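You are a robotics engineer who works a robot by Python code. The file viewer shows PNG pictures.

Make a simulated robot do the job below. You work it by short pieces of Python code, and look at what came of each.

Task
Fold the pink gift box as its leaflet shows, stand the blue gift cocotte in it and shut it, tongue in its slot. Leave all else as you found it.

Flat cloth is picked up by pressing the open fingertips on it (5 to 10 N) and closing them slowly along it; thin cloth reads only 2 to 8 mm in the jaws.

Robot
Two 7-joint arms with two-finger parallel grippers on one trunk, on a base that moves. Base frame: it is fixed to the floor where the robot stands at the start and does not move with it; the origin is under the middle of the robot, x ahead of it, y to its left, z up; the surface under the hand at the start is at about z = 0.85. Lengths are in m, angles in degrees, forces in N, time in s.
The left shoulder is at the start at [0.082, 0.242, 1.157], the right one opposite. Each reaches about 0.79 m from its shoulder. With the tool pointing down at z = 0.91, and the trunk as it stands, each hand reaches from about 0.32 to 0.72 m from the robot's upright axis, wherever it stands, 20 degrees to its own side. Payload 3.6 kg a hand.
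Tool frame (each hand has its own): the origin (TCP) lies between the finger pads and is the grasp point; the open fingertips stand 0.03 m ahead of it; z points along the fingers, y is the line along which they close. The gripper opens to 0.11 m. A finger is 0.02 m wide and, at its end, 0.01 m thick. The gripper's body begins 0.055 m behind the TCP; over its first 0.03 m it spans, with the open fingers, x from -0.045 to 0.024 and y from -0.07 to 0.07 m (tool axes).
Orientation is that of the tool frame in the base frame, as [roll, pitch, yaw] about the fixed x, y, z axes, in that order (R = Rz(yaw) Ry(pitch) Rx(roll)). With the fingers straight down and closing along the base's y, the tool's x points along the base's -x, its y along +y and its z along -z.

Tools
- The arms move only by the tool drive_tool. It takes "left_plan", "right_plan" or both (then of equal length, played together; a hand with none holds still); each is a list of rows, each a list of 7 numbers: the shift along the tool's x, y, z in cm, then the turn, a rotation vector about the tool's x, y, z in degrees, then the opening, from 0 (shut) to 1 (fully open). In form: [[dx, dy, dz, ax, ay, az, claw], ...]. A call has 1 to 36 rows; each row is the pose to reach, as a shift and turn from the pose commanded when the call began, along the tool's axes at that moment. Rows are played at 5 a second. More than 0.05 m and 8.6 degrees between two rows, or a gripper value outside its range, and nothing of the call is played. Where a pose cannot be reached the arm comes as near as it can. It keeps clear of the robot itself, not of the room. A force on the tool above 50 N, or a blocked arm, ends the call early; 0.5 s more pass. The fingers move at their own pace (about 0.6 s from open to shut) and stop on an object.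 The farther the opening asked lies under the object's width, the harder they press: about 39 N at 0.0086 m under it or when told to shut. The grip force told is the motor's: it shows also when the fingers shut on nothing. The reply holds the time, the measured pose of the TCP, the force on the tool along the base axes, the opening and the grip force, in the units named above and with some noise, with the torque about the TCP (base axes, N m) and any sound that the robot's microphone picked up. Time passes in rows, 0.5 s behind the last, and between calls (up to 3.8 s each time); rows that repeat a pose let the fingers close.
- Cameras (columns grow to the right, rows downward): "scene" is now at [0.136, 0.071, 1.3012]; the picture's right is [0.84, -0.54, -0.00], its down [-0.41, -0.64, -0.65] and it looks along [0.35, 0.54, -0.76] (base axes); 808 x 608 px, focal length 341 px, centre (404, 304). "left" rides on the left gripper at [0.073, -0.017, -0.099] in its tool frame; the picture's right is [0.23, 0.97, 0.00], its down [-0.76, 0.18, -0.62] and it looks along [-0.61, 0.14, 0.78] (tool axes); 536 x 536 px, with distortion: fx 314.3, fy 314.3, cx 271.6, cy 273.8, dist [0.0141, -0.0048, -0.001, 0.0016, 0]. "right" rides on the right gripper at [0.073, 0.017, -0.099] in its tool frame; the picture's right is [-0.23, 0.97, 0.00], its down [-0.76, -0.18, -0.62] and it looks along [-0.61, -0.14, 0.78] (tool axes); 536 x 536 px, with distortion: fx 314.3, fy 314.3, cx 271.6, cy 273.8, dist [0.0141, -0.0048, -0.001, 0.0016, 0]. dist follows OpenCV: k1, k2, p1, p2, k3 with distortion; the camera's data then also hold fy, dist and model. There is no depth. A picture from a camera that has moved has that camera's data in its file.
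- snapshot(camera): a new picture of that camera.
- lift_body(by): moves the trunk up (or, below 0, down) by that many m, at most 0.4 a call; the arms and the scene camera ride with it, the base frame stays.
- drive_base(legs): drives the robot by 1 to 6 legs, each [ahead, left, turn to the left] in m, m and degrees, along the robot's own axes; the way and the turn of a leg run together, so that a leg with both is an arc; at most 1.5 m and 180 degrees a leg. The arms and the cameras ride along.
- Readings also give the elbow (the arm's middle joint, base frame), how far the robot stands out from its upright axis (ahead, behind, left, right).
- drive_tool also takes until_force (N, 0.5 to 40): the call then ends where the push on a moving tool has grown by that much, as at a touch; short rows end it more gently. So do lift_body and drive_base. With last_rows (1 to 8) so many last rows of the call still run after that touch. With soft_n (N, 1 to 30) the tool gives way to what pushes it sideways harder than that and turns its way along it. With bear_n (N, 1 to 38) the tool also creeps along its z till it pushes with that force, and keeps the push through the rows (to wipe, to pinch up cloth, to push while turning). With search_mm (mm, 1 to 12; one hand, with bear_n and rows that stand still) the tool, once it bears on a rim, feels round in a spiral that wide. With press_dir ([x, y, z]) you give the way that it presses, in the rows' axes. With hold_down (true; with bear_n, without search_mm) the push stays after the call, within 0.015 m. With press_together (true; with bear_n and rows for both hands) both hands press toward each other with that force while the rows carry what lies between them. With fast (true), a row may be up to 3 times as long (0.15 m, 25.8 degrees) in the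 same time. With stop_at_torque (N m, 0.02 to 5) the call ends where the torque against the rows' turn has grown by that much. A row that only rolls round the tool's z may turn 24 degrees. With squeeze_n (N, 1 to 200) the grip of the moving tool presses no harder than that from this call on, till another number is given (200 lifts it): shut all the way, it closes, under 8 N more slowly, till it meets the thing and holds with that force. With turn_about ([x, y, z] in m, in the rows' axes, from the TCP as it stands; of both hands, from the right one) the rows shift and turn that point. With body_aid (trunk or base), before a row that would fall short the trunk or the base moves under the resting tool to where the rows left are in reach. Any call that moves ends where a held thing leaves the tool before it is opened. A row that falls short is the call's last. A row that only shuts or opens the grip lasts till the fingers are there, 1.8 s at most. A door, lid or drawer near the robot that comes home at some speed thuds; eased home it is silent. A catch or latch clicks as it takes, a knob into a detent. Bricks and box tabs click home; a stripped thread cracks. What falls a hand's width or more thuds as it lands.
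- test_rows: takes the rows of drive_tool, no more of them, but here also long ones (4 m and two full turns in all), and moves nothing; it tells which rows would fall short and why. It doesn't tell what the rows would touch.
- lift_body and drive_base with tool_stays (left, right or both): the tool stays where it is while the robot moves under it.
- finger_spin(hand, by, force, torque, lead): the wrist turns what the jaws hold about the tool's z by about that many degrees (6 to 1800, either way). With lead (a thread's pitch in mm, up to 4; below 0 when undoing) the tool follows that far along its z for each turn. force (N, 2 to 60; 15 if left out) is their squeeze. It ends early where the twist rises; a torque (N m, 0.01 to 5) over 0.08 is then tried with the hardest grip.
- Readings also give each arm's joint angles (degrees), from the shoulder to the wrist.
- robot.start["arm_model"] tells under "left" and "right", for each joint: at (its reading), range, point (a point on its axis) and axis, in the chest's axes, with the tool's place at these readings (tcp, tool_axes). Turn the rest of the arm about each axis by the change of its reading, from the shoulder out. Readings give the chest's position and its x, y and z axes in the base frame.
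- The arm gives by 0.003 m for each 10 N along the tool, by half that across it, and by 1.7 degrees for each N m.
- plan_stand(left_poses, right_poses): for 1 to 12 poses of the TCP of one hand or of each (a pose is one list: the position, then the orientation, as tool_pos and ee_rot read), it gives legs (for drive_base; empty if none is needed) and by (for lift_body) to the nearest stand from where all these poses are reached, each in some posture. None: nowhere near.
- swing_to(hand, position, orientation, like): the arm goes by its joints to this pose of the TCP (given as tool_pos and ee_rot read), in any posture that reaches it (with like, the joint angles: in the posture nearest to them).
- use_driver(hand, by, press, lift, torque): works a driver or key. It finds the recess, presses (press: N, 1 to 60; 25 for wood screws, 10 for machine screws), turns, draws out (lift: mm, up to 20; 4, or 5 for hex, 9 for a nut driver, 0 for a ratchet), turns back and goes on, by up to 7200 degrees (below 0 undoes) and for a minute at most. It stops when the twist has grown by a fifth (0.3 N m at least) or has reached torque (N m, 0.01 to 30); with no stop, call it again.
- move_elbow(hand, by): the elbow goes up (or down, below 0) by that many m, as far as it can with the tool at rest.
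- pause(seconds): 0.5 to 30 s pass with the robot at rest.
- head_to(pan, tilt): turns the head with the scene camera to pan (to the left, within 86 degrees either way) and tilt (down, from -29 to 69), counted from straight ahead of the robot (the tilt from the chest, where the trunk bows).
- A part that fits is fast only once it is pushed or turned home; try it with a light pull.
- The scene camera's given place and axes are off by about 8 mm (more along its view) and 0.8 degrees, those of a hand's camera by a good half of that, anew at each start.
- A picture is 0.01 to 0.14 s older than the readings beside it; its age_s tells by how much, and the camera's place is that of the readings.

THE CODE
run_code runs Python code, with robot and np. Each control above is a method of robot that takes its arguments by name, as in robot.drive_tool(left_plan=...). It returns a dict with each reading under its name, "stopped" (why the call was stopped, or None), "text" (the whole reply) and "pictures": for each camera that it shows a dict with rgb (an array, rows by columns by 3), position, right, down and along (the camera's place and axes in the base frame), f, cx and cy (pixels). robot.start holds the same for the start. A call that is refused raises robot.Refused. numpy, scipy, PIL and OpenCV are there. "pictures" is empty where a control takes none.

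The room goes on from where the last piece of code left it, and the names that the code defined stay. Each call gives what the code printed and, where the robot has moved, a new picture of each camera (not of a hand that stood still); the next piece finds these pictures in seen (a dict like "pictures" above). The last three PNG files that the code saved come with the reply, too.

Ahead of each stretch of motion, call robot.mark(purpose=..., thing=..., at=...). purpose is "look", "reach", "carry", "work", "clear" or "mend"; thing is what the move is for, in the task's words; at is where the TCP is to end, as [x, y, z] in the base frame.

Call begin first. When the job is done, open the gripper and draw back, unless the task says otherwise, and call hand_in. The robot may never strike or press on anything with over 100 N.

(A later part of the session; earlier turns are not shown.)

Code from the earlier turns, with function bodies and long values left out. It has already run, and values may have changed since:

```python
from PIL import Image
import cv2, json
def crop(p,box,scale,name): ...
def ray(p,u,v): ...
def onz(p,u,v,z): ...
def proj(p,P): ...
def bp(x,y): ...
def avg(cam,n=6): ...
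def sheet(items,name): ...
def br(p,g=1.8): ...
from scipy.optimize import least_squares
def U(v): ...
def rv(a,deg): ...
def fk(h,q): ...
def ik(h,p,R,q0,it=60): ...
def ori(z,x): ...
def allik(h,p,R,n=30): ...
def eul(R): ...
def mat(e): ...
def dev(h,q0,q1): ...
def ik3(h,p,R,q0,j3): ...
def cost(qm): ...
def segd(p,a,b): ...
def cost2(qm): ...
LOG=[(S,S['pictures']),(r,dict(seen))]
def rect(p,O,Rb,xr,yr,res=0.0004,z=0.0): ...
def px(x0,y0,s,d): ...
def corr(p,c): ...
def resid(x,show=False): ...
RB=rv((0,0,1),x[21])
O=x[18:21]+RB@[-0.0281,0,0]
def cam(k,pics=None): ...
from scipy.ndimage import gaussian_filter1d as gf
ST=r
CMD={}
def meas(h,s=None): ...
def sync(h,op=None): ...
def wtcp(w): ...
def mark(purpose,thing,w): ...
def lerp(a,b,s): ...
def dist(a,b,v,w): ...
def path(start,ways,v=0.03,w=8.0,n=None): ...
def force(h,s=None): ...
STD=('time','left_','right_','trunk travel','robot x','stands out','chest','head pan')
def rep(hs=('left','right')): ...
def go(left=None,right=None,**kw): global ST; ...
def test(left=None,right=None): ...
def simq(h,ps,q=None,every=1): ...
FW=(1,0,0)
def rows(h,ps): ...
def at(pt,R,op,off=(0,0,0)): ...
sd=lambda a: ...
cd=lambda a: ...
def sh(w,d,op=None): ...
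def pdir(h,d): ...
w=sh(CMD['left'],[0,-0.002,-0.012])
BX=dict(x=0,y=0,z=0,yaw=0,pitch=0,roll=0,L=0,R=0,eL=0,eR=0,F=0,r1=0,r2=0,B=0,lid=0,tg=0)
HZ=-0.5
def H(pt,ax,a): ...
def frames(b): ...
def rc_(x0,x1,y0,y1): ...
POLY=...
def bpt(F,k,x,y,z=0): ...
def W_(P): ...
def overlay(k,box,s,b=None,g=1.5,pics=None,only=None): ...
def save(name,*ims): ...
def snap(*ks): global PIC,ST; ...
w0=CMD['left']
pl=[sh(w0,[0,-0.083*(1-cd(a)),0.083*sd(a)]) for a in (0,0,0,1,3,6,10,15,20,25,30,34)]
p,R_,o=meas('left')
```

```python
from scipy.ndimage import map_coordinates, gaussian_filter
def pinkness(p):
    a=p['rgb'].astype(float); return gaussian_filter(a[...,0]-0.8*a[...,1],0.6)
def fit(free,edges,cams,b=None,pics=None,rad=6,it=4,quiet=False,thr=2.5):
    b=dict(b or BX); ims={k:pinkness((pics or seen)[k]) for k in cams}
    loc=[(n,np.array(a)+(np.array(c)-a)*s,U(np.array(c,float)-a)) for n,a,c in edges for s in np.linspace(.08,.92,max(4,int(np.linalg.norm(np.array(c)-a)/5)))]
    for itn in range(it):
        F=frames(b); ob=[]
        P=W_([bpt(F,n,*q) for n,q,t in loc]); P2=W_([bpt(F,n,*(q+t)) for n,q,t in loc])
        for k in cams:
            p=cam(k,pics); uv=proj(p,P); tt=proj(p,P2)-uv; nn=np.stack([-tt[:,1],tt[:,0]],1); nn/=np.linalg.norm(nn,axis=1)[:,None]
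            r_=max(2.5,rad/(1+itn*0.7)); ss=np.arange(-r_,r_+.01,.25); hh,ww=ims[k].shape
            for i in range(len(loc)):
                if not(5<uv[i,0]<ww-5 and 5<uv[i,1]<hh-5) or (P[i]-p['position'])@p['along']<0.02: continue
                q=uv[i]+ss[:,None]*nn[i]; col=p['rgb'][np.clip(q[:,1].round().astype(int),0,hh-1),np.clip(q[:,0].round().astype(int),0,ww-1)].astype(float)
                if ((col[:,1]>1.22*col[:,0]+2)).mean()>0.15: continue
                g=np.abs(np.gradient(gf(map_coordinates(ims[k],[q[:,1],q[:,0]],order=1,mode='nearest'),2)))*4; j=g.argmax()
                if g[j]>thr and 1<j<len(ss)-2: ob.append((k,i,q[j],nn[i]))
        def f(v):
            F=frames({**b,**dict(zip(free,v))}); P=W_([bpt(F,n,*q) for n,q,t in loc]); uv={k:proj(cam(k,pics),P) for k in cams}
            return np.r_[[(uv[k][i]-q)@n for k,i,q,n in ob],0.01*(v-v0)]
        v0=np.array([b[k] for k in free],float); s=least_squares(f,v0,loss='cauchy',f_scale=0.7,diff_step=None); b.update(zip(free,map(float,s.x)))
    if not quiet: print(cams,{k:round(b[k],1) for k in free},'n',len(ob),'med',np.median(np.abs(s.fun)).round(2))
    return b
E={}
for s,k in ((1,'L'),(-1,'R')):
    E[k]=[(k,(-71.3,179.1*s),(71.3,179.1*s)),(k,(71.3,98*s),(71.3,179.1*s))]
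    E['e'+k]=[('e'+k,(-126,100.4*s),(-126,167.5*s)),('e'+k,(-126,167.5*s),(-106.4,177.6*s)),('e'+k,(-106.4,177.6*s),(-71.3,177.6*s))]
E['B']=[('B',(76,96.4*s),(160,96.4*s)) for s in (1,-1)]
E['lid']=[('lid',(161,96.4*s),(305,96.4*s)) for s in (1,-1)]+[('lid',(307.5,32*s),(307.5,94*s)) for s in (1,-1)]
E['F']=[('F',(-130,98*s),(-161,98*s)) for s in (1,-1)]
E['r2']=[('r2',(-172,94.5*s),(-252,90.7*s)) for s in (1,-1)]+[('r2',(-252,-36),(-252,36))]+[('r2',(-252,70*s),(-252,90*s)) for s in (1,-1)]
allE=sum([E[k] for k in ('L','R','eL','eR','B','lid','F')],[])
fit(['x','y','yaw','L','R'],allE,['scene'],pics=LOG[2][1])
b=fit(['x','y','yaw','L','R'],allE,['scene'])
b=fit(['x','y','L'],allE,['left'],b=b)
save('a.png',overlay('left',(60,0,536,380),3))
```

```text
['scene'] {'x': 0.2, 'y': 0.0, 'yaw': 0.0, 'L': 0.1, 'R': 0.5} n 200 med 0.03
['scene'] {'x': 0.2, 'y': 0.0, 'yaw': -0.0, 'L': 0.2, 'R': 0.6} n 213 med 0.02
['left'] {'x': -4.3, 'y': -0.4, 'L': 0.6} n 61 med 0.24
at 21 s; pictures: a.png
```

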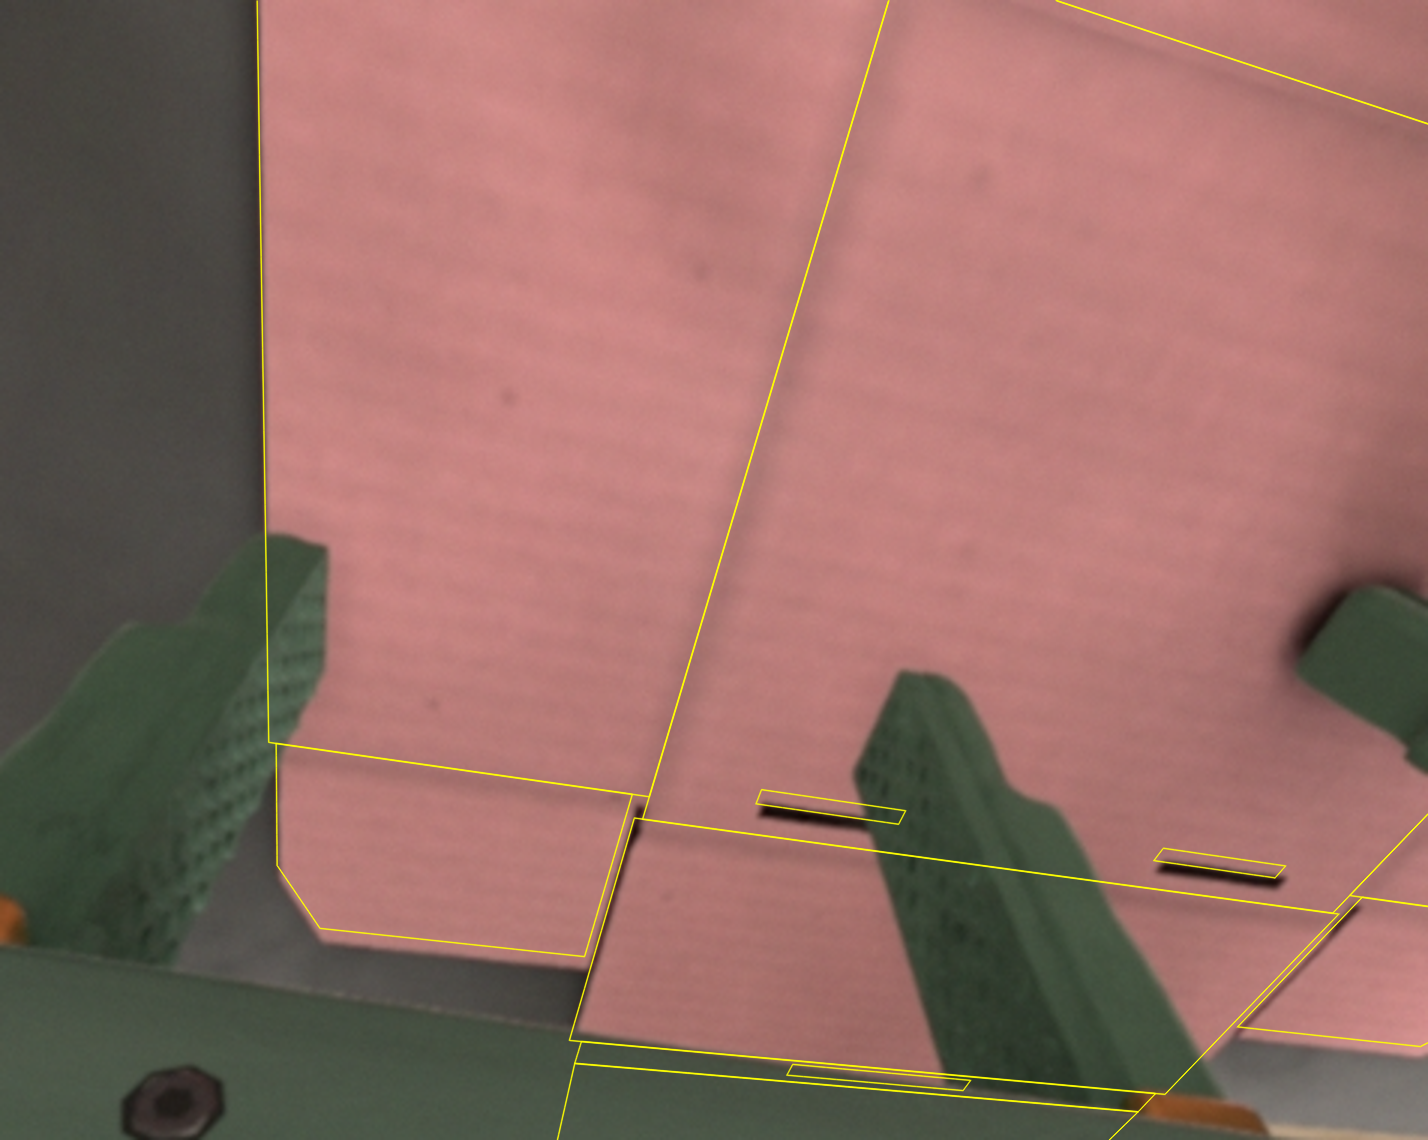

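```python
RL=ori((0,-sd(1.8),-cd(1.8)),FW); OP=0.11
def pad(h):
    p,R_,o=meas(h); return p+R_@[0,(-1 if h=='left' else 1)*o/2,0]
w1=at((-0.01,0.185,0.02),RL,OP,(0,-OP/2,0)); w2=at((-0.01,0.183,0.002),RL,OP,(0,-OP/2,0))
mark('mend','pink gift box: left side wall edge',w2)
go(left=path(CMD['left'],[w1,w2],v=0.015)); print(pad('left'))
go(left=path(CMD['left'],[sh(w2,[0,0,-0.007])],v=0.0013),until_force=3.0); print(pad('left'))
e=pad('left')
if e[1]>0.1795 and e[2]<-0.0005:
    go(left=path(CMD['left'],[sh(CMD['left'],[0,0.1768-e[1],-0.0005])],n=3)); print(pad('left'))
```

```text
t 23.1 stopped: None ["left joints allow a turn about the tool's z of: [220.0, -160.0]"]
   left tip [ -9.7 128.5   4.2] z [-0.   -0.04 -1.  ] op 0.1099 F [-0.1 -0.1  0.3] M [-0.03  0.   -0.01] q [  91   36  -94  101 -127   97   36]
   right tip [  1.3 -36.2   2.6] z [ 0.    0.28 -0.96] op 0.0001 F [-2.4 -1.1 15.1] M [-0.02  0.05 -0.01] q [  87   24  -89   92 -120   84   44]
[-0.0096  0.1834  0.0022]
t 24.4 stopped: stopped in row 4 (left hand): the force on the tool changed by as much as was asked; the commanded pose now lies on the row's line, as far along as the tool got ["left joints allow a turn about the tool's z of: [220.0, -160.0]", "stopped in row 4 (left hand): the force on the tool changed by as much as was asked; the commanded pose now lies on the row's line, as far along as the tool got"]
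   left tip [ -8.7 128.2   2.1] z [-0.   -0.03 -1.  ] op 0.1099 F [-0.9  0.   0. ] M [ 0.01  0.01 -0.02] q [  91   36  -94  100 -127   97   36]
   right tip [  1.3 -36.2   2.7] z [ 0.    0.28 -0.96] op 0.0001 F [-2.8 -1.3 15. ] M [-0.02  0.09  0.02] q [  87   24  -89   92 -120   84   44]
[-0.0087  0.1831  0.0004]
at 24 s; pictures: scene, left
```

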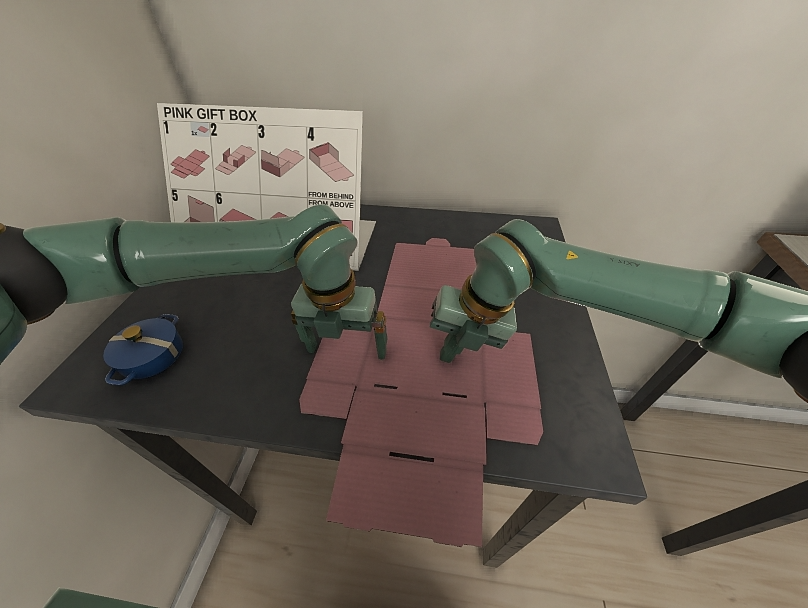

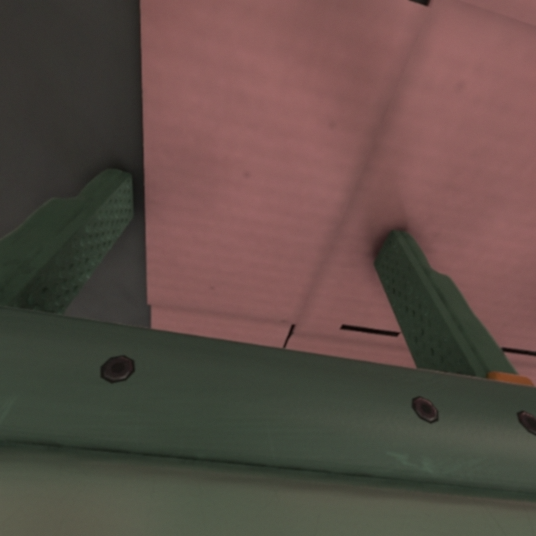

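```python
w0=CMD['left']
go(left=[sh(w0,[0,-.001,-0.0028]),sh(w0,[0,-.003,-0.003]),sh(w0,[0,-.005,-0.003]),sh(w0,[0,-.0066,-0.003]),sh(w0,[0,-.0066,-0.003])]); print(pad('left'))
snap('left'); crop(br(PIC['left'],1.7),(60,140,200,260),9,'a.png')
```

```text
t 25.5 stopped: None ["left joints allow a turn about the tool's z of: [220.0, -160.0]"]
   left tip [ -7.7 125.3  -0.4] z [-0.   -0.02 -1.  ] op 0.1099 F [0.  5.6 6.9] M [ 0.33 -0.01 -0.07] q [  91   35  -94  100 -128   97   37]
   right tip [  1.4 -36.1   2.7] z [ 0.01  0.28 -0.96] op 0.0001 F [-1.5 -1.8 15.7] M [-0.06  0.04  0.01] q [  87   24  -89   92 -120   84   44]
[-0.0077  0.1802 -0.0016]
at 26 s; pictures: scene, left, a.png
```

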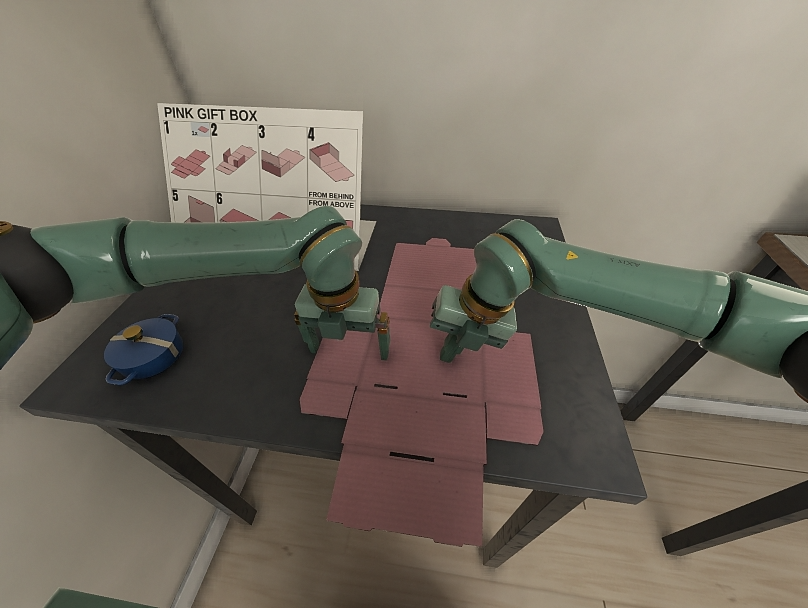

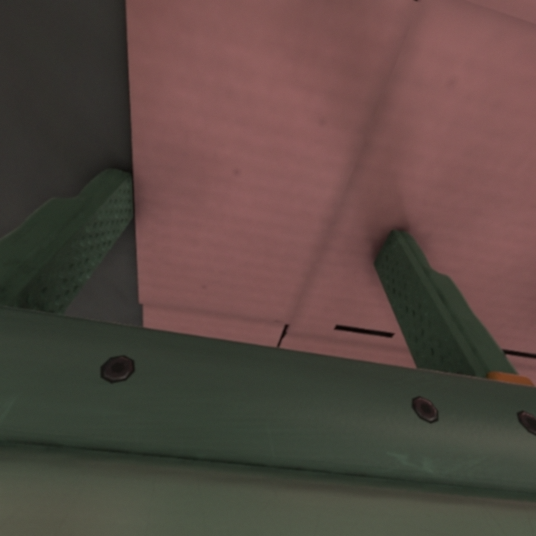

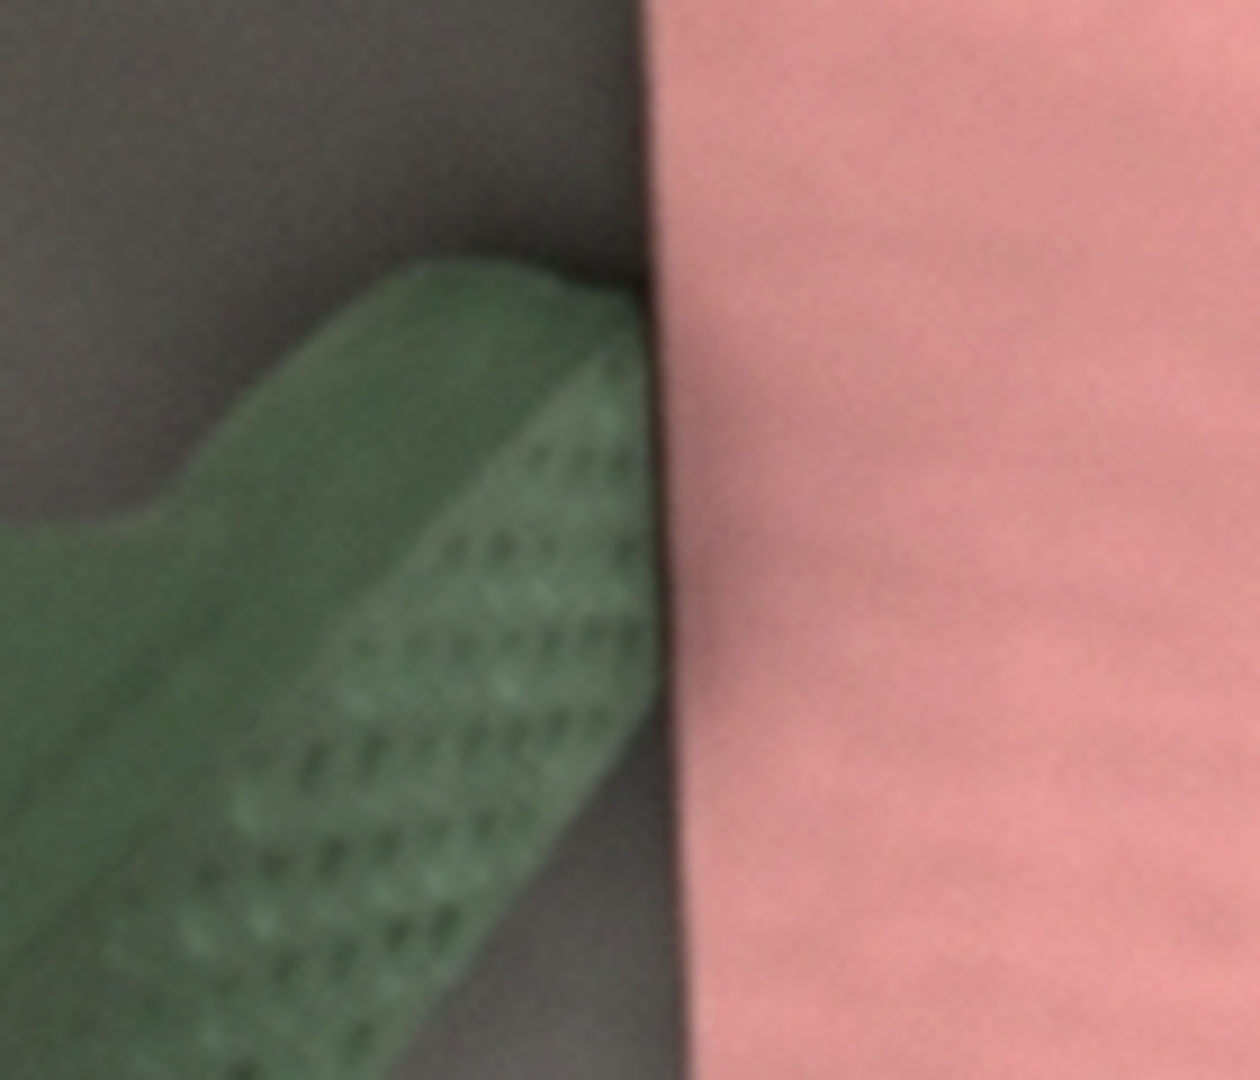

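```python
w0=CMD['left']; R0=w0[1]; e0=w0[0]+R0@[0,-OP/2,0]; print(e0)
pp=[(e0[0],0.1752,-0.0024),(e0[0],0.175,-0.0018)]+[(e0[0],0.096+0.0792*cd(a),-0.0015+0.0796*sd(a)) for a in (2,7,15,24,33,42,50)]
pl=[at(q,R0,OP,(0,-OP/2,0)) for q in pp]
mark('work','pink gift box: fold the left side wall up',pl[-1])
go(left=pl); print(pad('left'))
```

```text
[-0.0087  0.1765 -0.0026]
t 27.7 stopped: None ["left joints allow a turn about the tool's z of: [210.0, -160.0]"]
   left tip [-8.4 94.6 62.8] z [-0.   -0.02 -1.  ] op 0.1099 F [-0.8  7.3  5.8] M [0.52 0.04 0.  ] q [  98   30  -92  100 -124  105   37]
   right tip [  1.5 -36.3   2.7] z [ 0.01  0.28 -0.96] op 0.0001 F [-1.1 -2.8 15.5] M [-0.1   0.06  0.01] q [  87   24  -89   92 -120   84   44]
[-0.0086  0.1496  0.062 ]
at 28 s; pictures: scene, left
```

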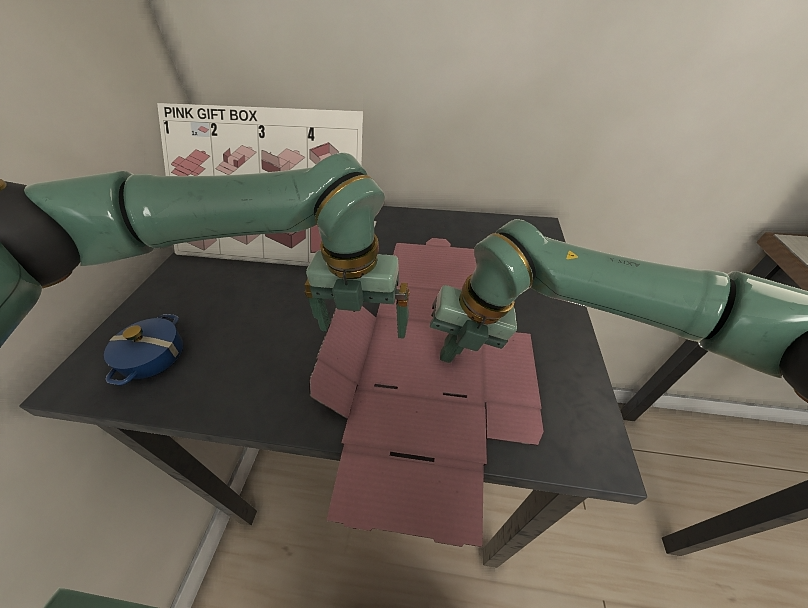

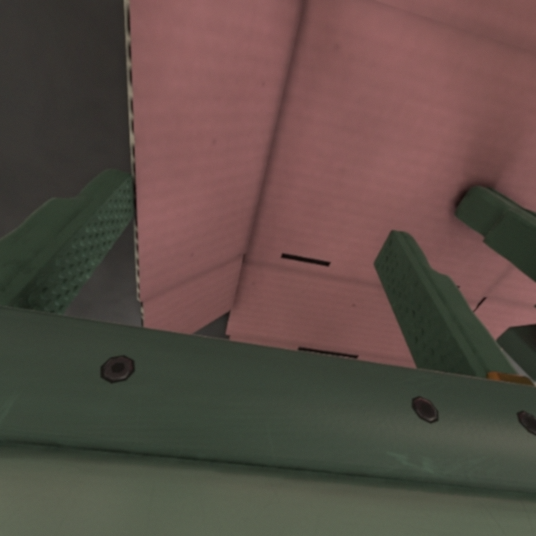

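```python
def meanF(h,n=8):
    fs=[robot.snapshot(camera='scene') for i in range(n)]
    return np.mean([force(h,s) for s in fs],0),fs[-1]['time']
s=robot.snapshot(camera='left'); print([k for k in s if k!='pictures'])
crop(br(s['pictures']['left'],1.7),(60,100,200,260),8,'a.png')
if 'left_ft_force' in s:
    f,t=meanF('left',5); print(f,t,'tangential',f[1]*sd(50)-f[2]*cd(50))
def lean(h,out,fw=0,x=FW):
    s=1 if h=='left' else -1
    return ori((sd(fw),-s*sd(out)*cd(fw),-cd(out)*cd(fw)),x)
w1=at((-0.009,0.096+0.083*cd(44),-0.001+0.083*sd(44)),lean('left',5),OP,(0,-OP/2,0))
w2=at((-0.009,0.096+0.092*cd(37),-0.001+0.092*sd(37)),lean('left',13),OP,(0,-OP/2,0))
w3=at((-0.009,0.096+0.096*cd(30),-0.001+0.096*sd(30)),lean('left',21),OP,(0,-OP/2,0))
go(left=[w1,w2,w3])
```

```text
['stopped', 'text', 'taken']
t 28.7 stopped: None ["left joints allow a turn about the tool's z of: [200.0, -170.0]"]
   left tip [ -8.6 128.7  67.4] z [ 0.01 -0.36 -0.93] op 0.1099 F [0.1 0.4 0.9] M [-0.01 -0.04 -0.02] q [  88   47  -80  105 -113   90   30]
   right tip [  1.6 -36.3   2.7] z [ 0.01  0.28 -0.96] op 0.0001 F [-2.9 -0.7 15.6] M [-0.01  0.08 -0.03] q [  87   24  -89   92 -120   84   44]
at 29 s; pictures: scene, left, a.png
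```

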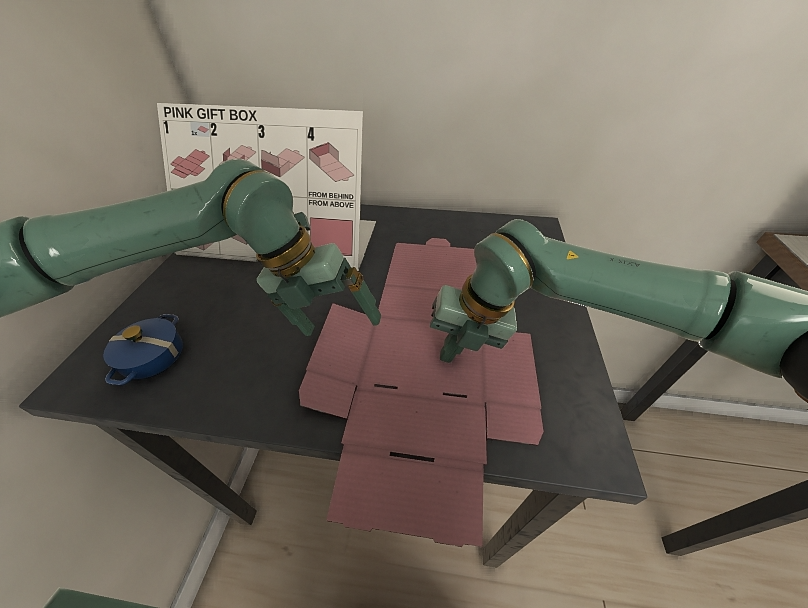

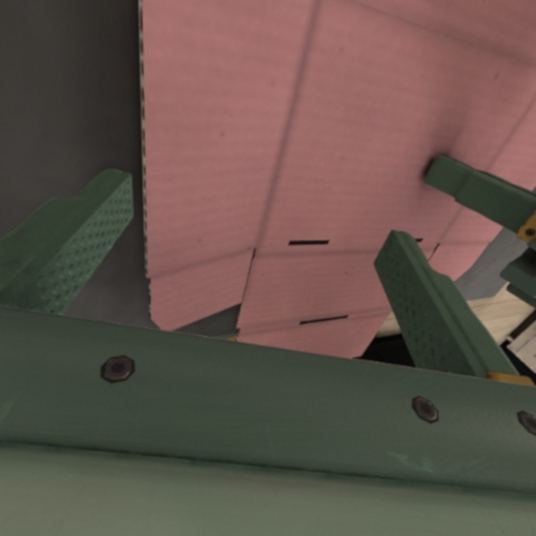

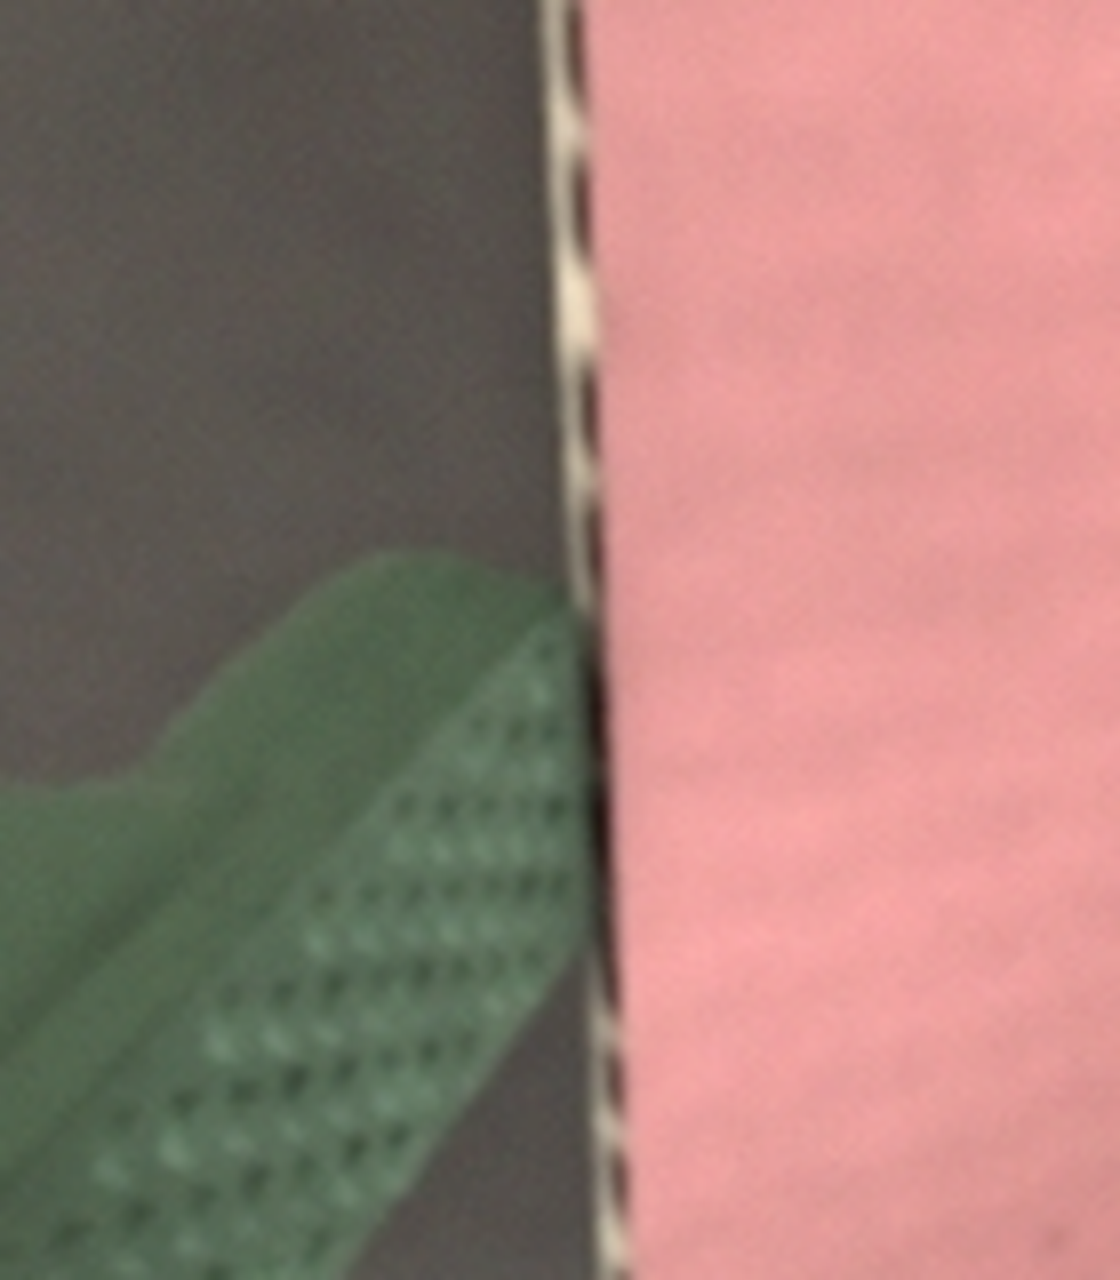

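```python
for a in (20,28):
    b=fit(['x','y','yaw','L','eL'],allE,['scene'],b={**BX,'L':a})
BX=b
save('a.png',overlay('scene',(280,280,460,450),6),overlay('left',(100,0,400,380),2.5))
```

```text
['scene'] {'x': 0.2, 'y': -0.4, 'yaw': 0.1, 'L': 19.8, 'eL': -0.4} n 215 med 0.01
['scene'] {'x': 0.2, 'y': -0.4, 'yaw': 0.1, 'L': 19.7, 'eL': -0.2} n 215 med 0.02
at 29 s; pictures: a.png
```

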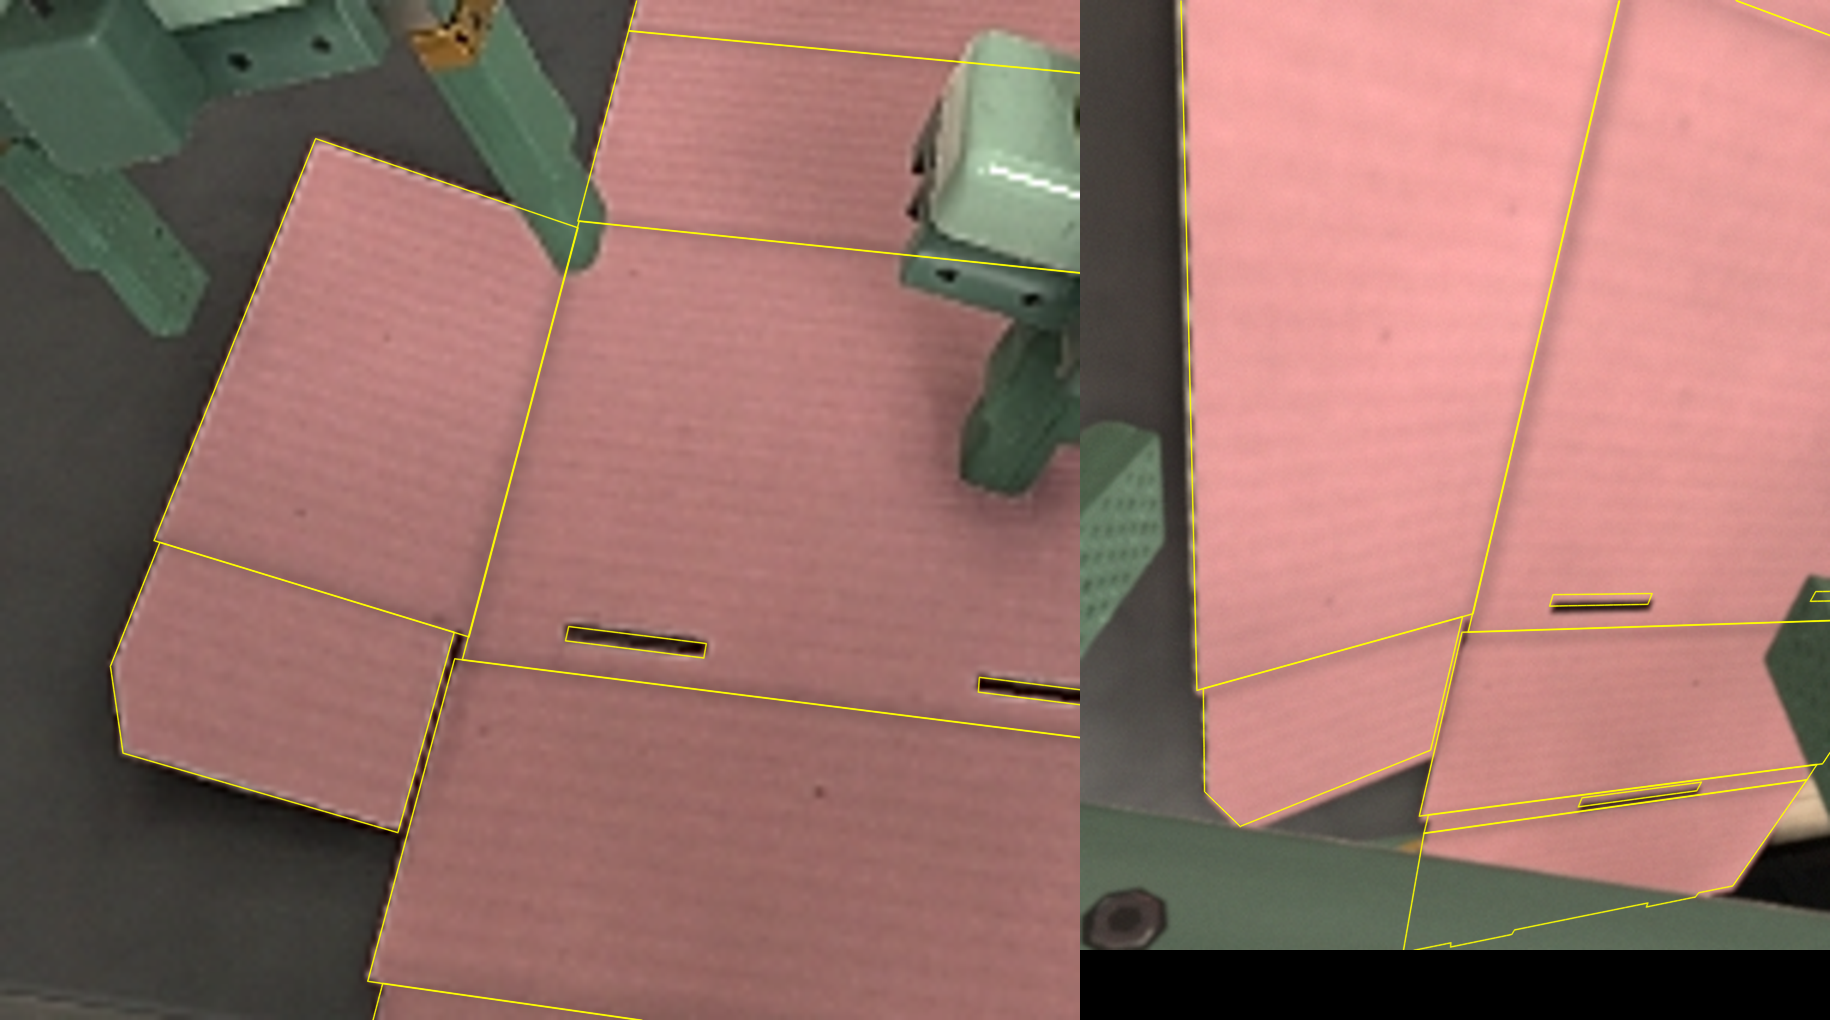

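```python
def wallpt(s,r_,a,X=-0.009): return np.array([X+BX['x']/1000,s*(0.096+r_*cd(a))+BX['y']/1000,-0.001+r_*sd(a)])
def wallpush(h,amax,aback):
    s=1 if h=='left' else -1; R45=lean(h,45); op=0.03; off=(0,-s*op/2,0)
    ws=[at(wallpt(s,0.083,a)-0.011*np.array([0,s*cd(45),sd(45)]),R45,op,off) for a in (20,32,45)]
    ws+=[at(wallpt(s,0.072,a),R45,op,off) for a in list(np.linspace(57,amax,7))]
    back=[at(wallpt(s,0.072,a),R45,op,off) for a in np.linspace(amax,aback,5)]
    return ws,back
ws,back=wallpush('left',123,78)
wa=at((-0.009,0.184,0.026),lean('left',38),0.06,(0,-0.03,0)); wb=at((-0.009,0.174,0.017),lean('left',45),0.03,(0,-0.015,0))
pl=path(CMD['left'],[wa,wb],v=0.014,w=5)+ws+back
test(left=pl); mark('work','pink gift box: fold the left side wall up',pl[-1])
go(left=pl)
snap('scene')
for a in (80,90): b=fit(['x','y','yaw','L','eL'],allE,['scene'],b={**BX,'L':a},pics=PIC)
```

```text
every row is in reach
t 33.1 stopped: None ["left joints allow a turn about the tool's z of: [190.0, -150.0]"]
   left tip [ -8.1 103.5  91.4] z [ 0.01 -0.71 -0.7 ] op 0.0285 F [-0.   8.5 24.2] M [ 0.08  0.08 -0.11] q [ 74  52 -68 104 -92  73  21]
   right tip [  1.5 -36.9   2.5] z [ 0.01  0.28 -0.96] op 0.0001 F [ 2.6 -3.5 15.4] M [-0.11 -0.02 -0.01] q [  87   24  -89   92 -121   84   44]
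['scene'] {'x': 0.4, 'y': -0.9, 'yaw': 0.0, 'L': 73.7, 'eL': -0.8} n 210 med 0.03
['scene'] {'x': 0.2, 'y': -0.8, 'yaw': 0.1, 'L': 75.2, 'eL': -1.7} n 215 med 0.19
at 33 s; pictures: scene, left
```

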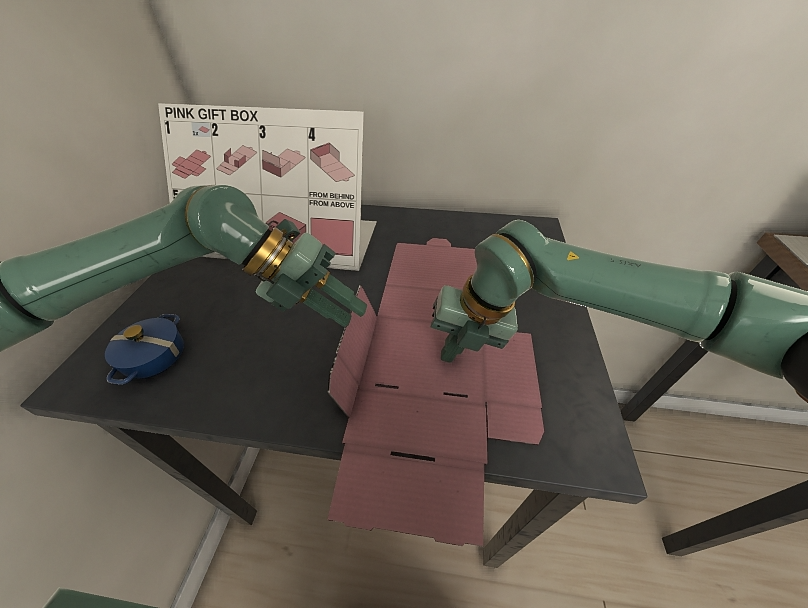

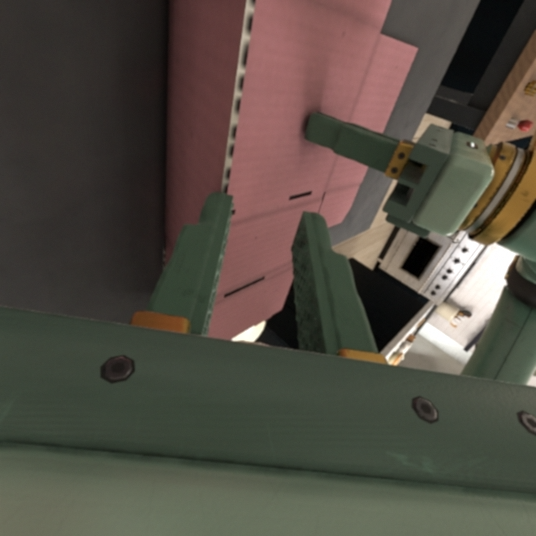

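```python
w=at(wallpt(1,0.097,72),lean('left',45),0.03,(0,-0.015,0))
mark('mend','pink gift box: left side wall',w)
go(left=path(CMD['left'],[at(wallpt(1,0.088,78),lean('left',45),0.03,(0,-0.015,0)),w],v=0.01))
snap('scene')
for a in (60,70,80,90): b=fit(['x','y','yaw','L','eL'],allE,['scene'],b={**BX,'L':a},pics=PIC)
```

```text
t 34.9 stopped: None ["left joints allow a turn about the tool's z of: [190.0, -150.0]"]
   left tip [-10.4 115.2 100.7] z [ 0.   -0.7  -0.71] op 0.03 F [ 0.6 -0.  -0.7] M [ 0.01 -0.01 -0.05] q [ 76  54 -67 104 -92  76  20]
   right tip [  1.6 -36.8   2.7] z [ 0.01  0.29 -0.96] op 0.0001 F [-0.9 -2.8 15.5] M [-0.04  0.01  0.01] q [  87   24  -89   92 -120   84   44]
['scene'] {'x': 0.3, 'y': -0.8, 'yaw': 0.1, 'L': 57.7, 'eL': -0.2} n 205 med 0.24
['scene'] {'x': 0.3, 'y': -0.8, 'yaw': 0.1, 'L': 57.8, 'eL': -63.5} n 190 med 0.22
['scene'] {'x': 0.4, 'y': -0.8, 'yaw': 0.1, 'L': 58.0, 'eL': -0.5} n 207 med 0.17
['scene'] {'x': 0.2, 'y': -0.8, 'yaw': 0.1, 'L': 102.4, 'eL': -21.5} n 191 med 0.23
at 35 s; pictures: scene, left
```

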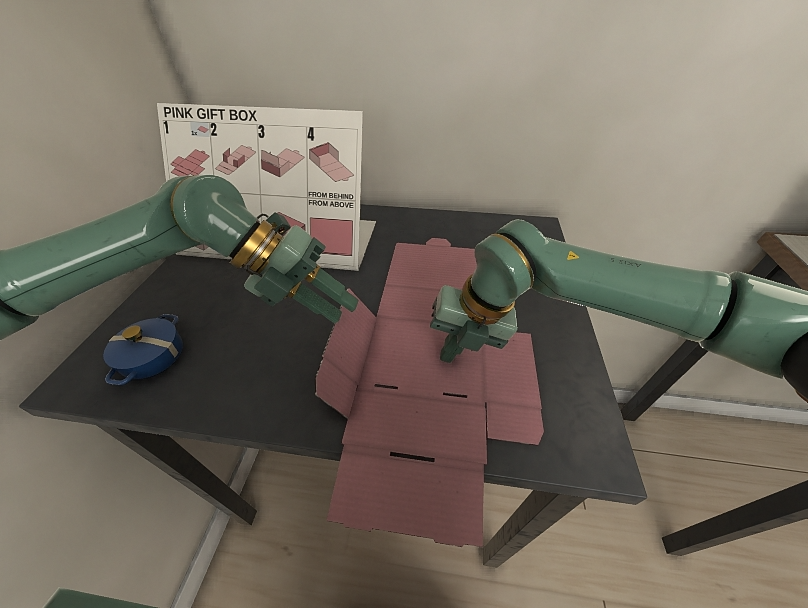

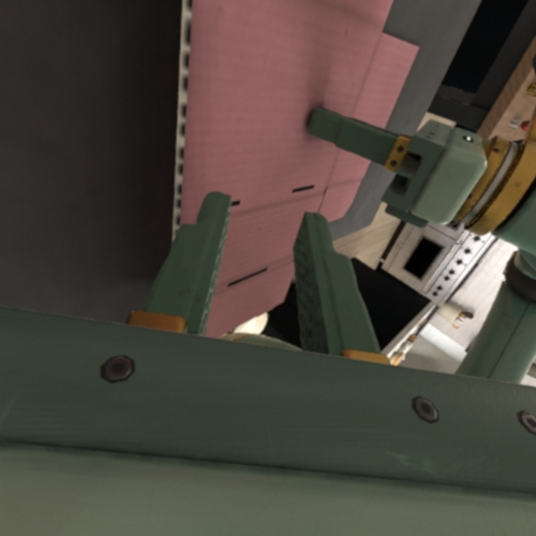

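```python
BX=fit(['x','y','yaw','L','eL'],allE,['scene'],b={**BX,'L':58})
def wait(t,hs=('left',)):
    global ST
    ST=robot.pause(seconds=t); print('t',ST['time'],[(h,force(h).round(2)) for h in hs],[l for l in ST['text'].split('\n') if not l.startswith(STD)]); return force(hs[0])
F0=wait(1.0)
def wallw(h,a,r_=0.064):
    s=1 if h=='left' else -1; d=0.0008+0.009*abs(cd(a-45))
    return (wallpt(s,r_,a)+d*np.array([0,s*sd(a),-cd(a)]),lean(h,45),0.0)
R45=lean('left',45)
pl=path(CMD['left'],[(np.array([-.009,.150,.098]),R45,0),(np.array([-.009,.165,.075]),R45,0),(np.array([-.009,.160,.052]),R45,0),wallw('left',50)],v=0.018)+[wallw('left',a) for a in np.linspace(62,123,6)]
mark('work','pink gift box: fold the left side wall up',pl[-1])
go(left=pl)
for i in range(3):
    f=wait(1.0)-F0; print('normal',f[1]*sd(122)-f[2]*cd(122),'radial',f[1]*cd(122)+f[2]*sd(122))
snap('scene'); b=fit(['x','y','yaw','L','eL'],allE,['scene'],b={**BX,'L':121},pics=PIC)
```

```text
['scene'] {'x': 0.3, 'y': -0.8, 'yaw': 0.1, 'L': 57.7, 'eL': -0.3} n 206 med 0.24
t 35.9 [('left', array([ 0.38, -0.68, -1.1 ]))] []
t 38.7 stopped: None ["left joints allow a turn about the tool's z of: [190.0, -150.0]"]
   left tip [-9.2 61.7 52.6] z [ 0.   -0.7  -0.71] op 0.0 F [-0.6  2.5 -0.6] M [ 0.01 -0.    0.03] q [ 73  46 -71 102 -97  68  26]
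   right tip [  1.6 -36.7   2.6] z [ 0.01  0.28 -0.96] op 0.0001 F [-0.5 -2.4 15. ] M [-0.08 -0.01 -0.02] q [  87   24  -89   92 -120   84   44]
t 39.7 [('left', array([1.09, 0.87, 0.4 ]))] []
normal 2.108299416045915 radial 0.45135591530772035
t 40.7 [('left', array([0.94, 1.03, 0.6 ]))] []
normal 2.3546893785329353 radial 0.533230059803912
t 41.7 [('left', array([ 0.67,  1.46, -0.4 ]))] []
normal 2.1846465378385633 radial -0.5396937838966712
['scene'] {'x': 0.3, 'y': -0.8, 'yaw': 0.1, 'L': 123.0, 'eL': -1.8} n 214 med 0.23
at 42 s; pictures: scene, left
```

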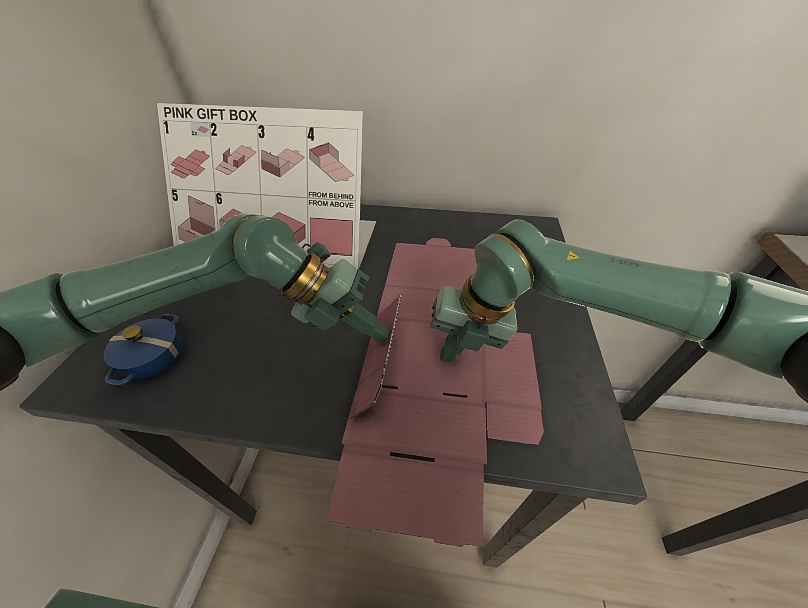

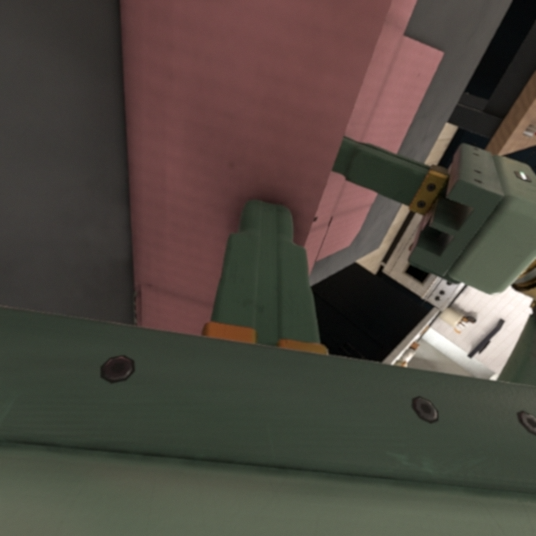

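```python
go(left=[wallw('left',a) for a in np.linspace(112,66,5)])
for i in range(2):
    snap('scene')
    for a in (70,80,90): b=fit(['L','eL'],E['L']+E['eL'],['scene'],b={**BX,'L':a},pics=PIC)
    if i==0: wait(1.0)
```

```text
t 43.0 stopped: None ["left joints allow a turn about the tool's z of: [180.0, -160.0]"]
   left tip [-10.2 128.9  51.8] z [ 0.   -0.71 -0.71] op 0.0 F [ 0.4 -0.1 -0.4] M [0. 0. 0.] q [ 71  55 -69 101 -91  71  14]
   right tip [  1.7 -36.7   2.6] z [ 0.01  0.29 -0.96] op 0.0001 F [-1.5 -1.3 15.8] M [-0.05 -0.    0.  ] q [  87   24  -89   92 -120   84   44]
['scene'] {'L': 68.6, 'eL': 0.0} n 67 med 0.46
['scene'] {'L': 68.6, 'eL': -0.0} n 67 med 0.26
['scene'] {'L': 87.1, 'eL': -13.7} n 20 med 1.38
t 44.0 [('left', array([-0.18,  0.93, -0.3 ]))] []
['scene'] {'L': 68.3, 'eL': 0.1} n 68 med 0.45
['scene'] {'L': 68.1, 'eL': -94.4} n 46 med 0.48
['scene'] {'L': 85.1, 'eL': -12.0} n 18 med 1.0
at 44 s; pictures: scene, left
```

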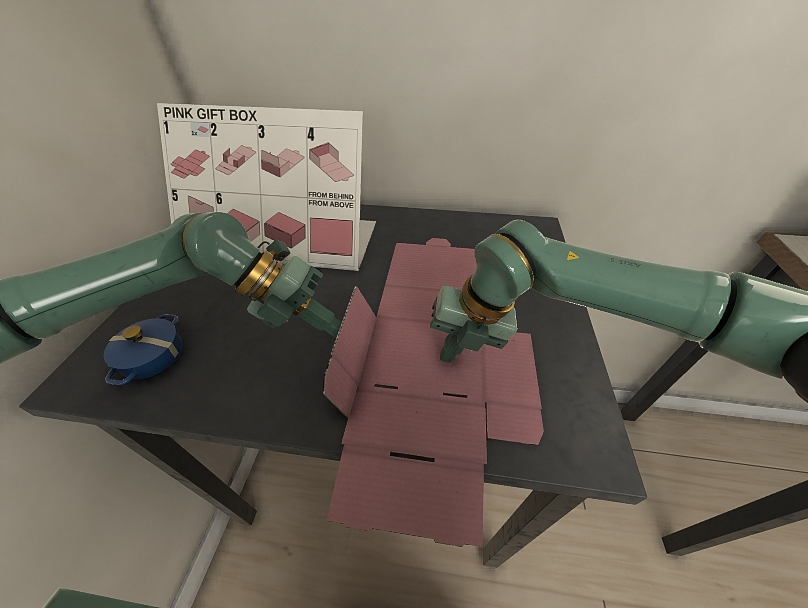

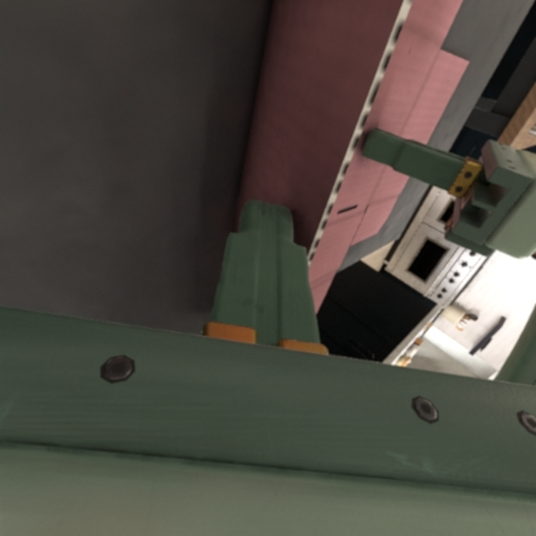

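```python
go(left=[wallw('left',a) for a in np.linspace(80,128,5)])
go(left=[wallw('left',a) for a in np.linspace(132,154,6)],until_force=6)
snap('scene'); b=fit(['L','eL'],E['L']+E['eL'],['scene'],b={**BX,'L':152},pics=PIC)
crop(br(PIC['scene'],1.4),(280,220,540,460),5,'a.png')
```

```text
t 45.4 stopped: None ["left joints allow a turn about the tool's z of: [200.0, -150.0]"]
   left tip [-9.2 55.8 48.2] z [ 0.   -0.7  -0.71] op 0.0 F [-0.2  1.2  0. ] M [ 0.02 -0.01 -0.01] q [ 72  45 -71 102 -98  67  27]
   right tip [  1.6 -36.7   2.6] z [ 0.01  0.29 -0.96] op 0.0001 F [-0.5 -1.5 15.2] M [-0.04  0.04  0.  ] q [  87   24  -89   92 -120   84   44]
t 46.7 stopped: stopped in row 4 (left hand): the force on the tool changed by as much as was asked; the commanded pose now lies on the row's line, as far along as the tool got ["left joints allow a turn about the tool's z of: [200.0, -180.0]", "stopped in row 4 (left hand): the force on the tool changed by as much as was asked; the commanded pose now lies on the row's line, as far along as the tool got"]
   left tip [-8.8 49.7 43.2] z [ 0.   -0.71 -0.71] op 0.0 F [1.2 2.8 2.5] M [ 0.05  0.   -0.02] q [ 71  44 -72 102 -99  66  28]
   right tip [  1.6 -36.7   2.6] z [ 0.01  0.29 -0.96] op 0.0001 F [-0.6 -1.7 16.1] M [-0.06  0.01  0.  ] q [  87   24  -89   92 -120   84   44]
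['scene'] {'L': 139.2, 'eL': -11.6} n 16 med 0.23
at 47 s; pictures: scene, left, a.png
```

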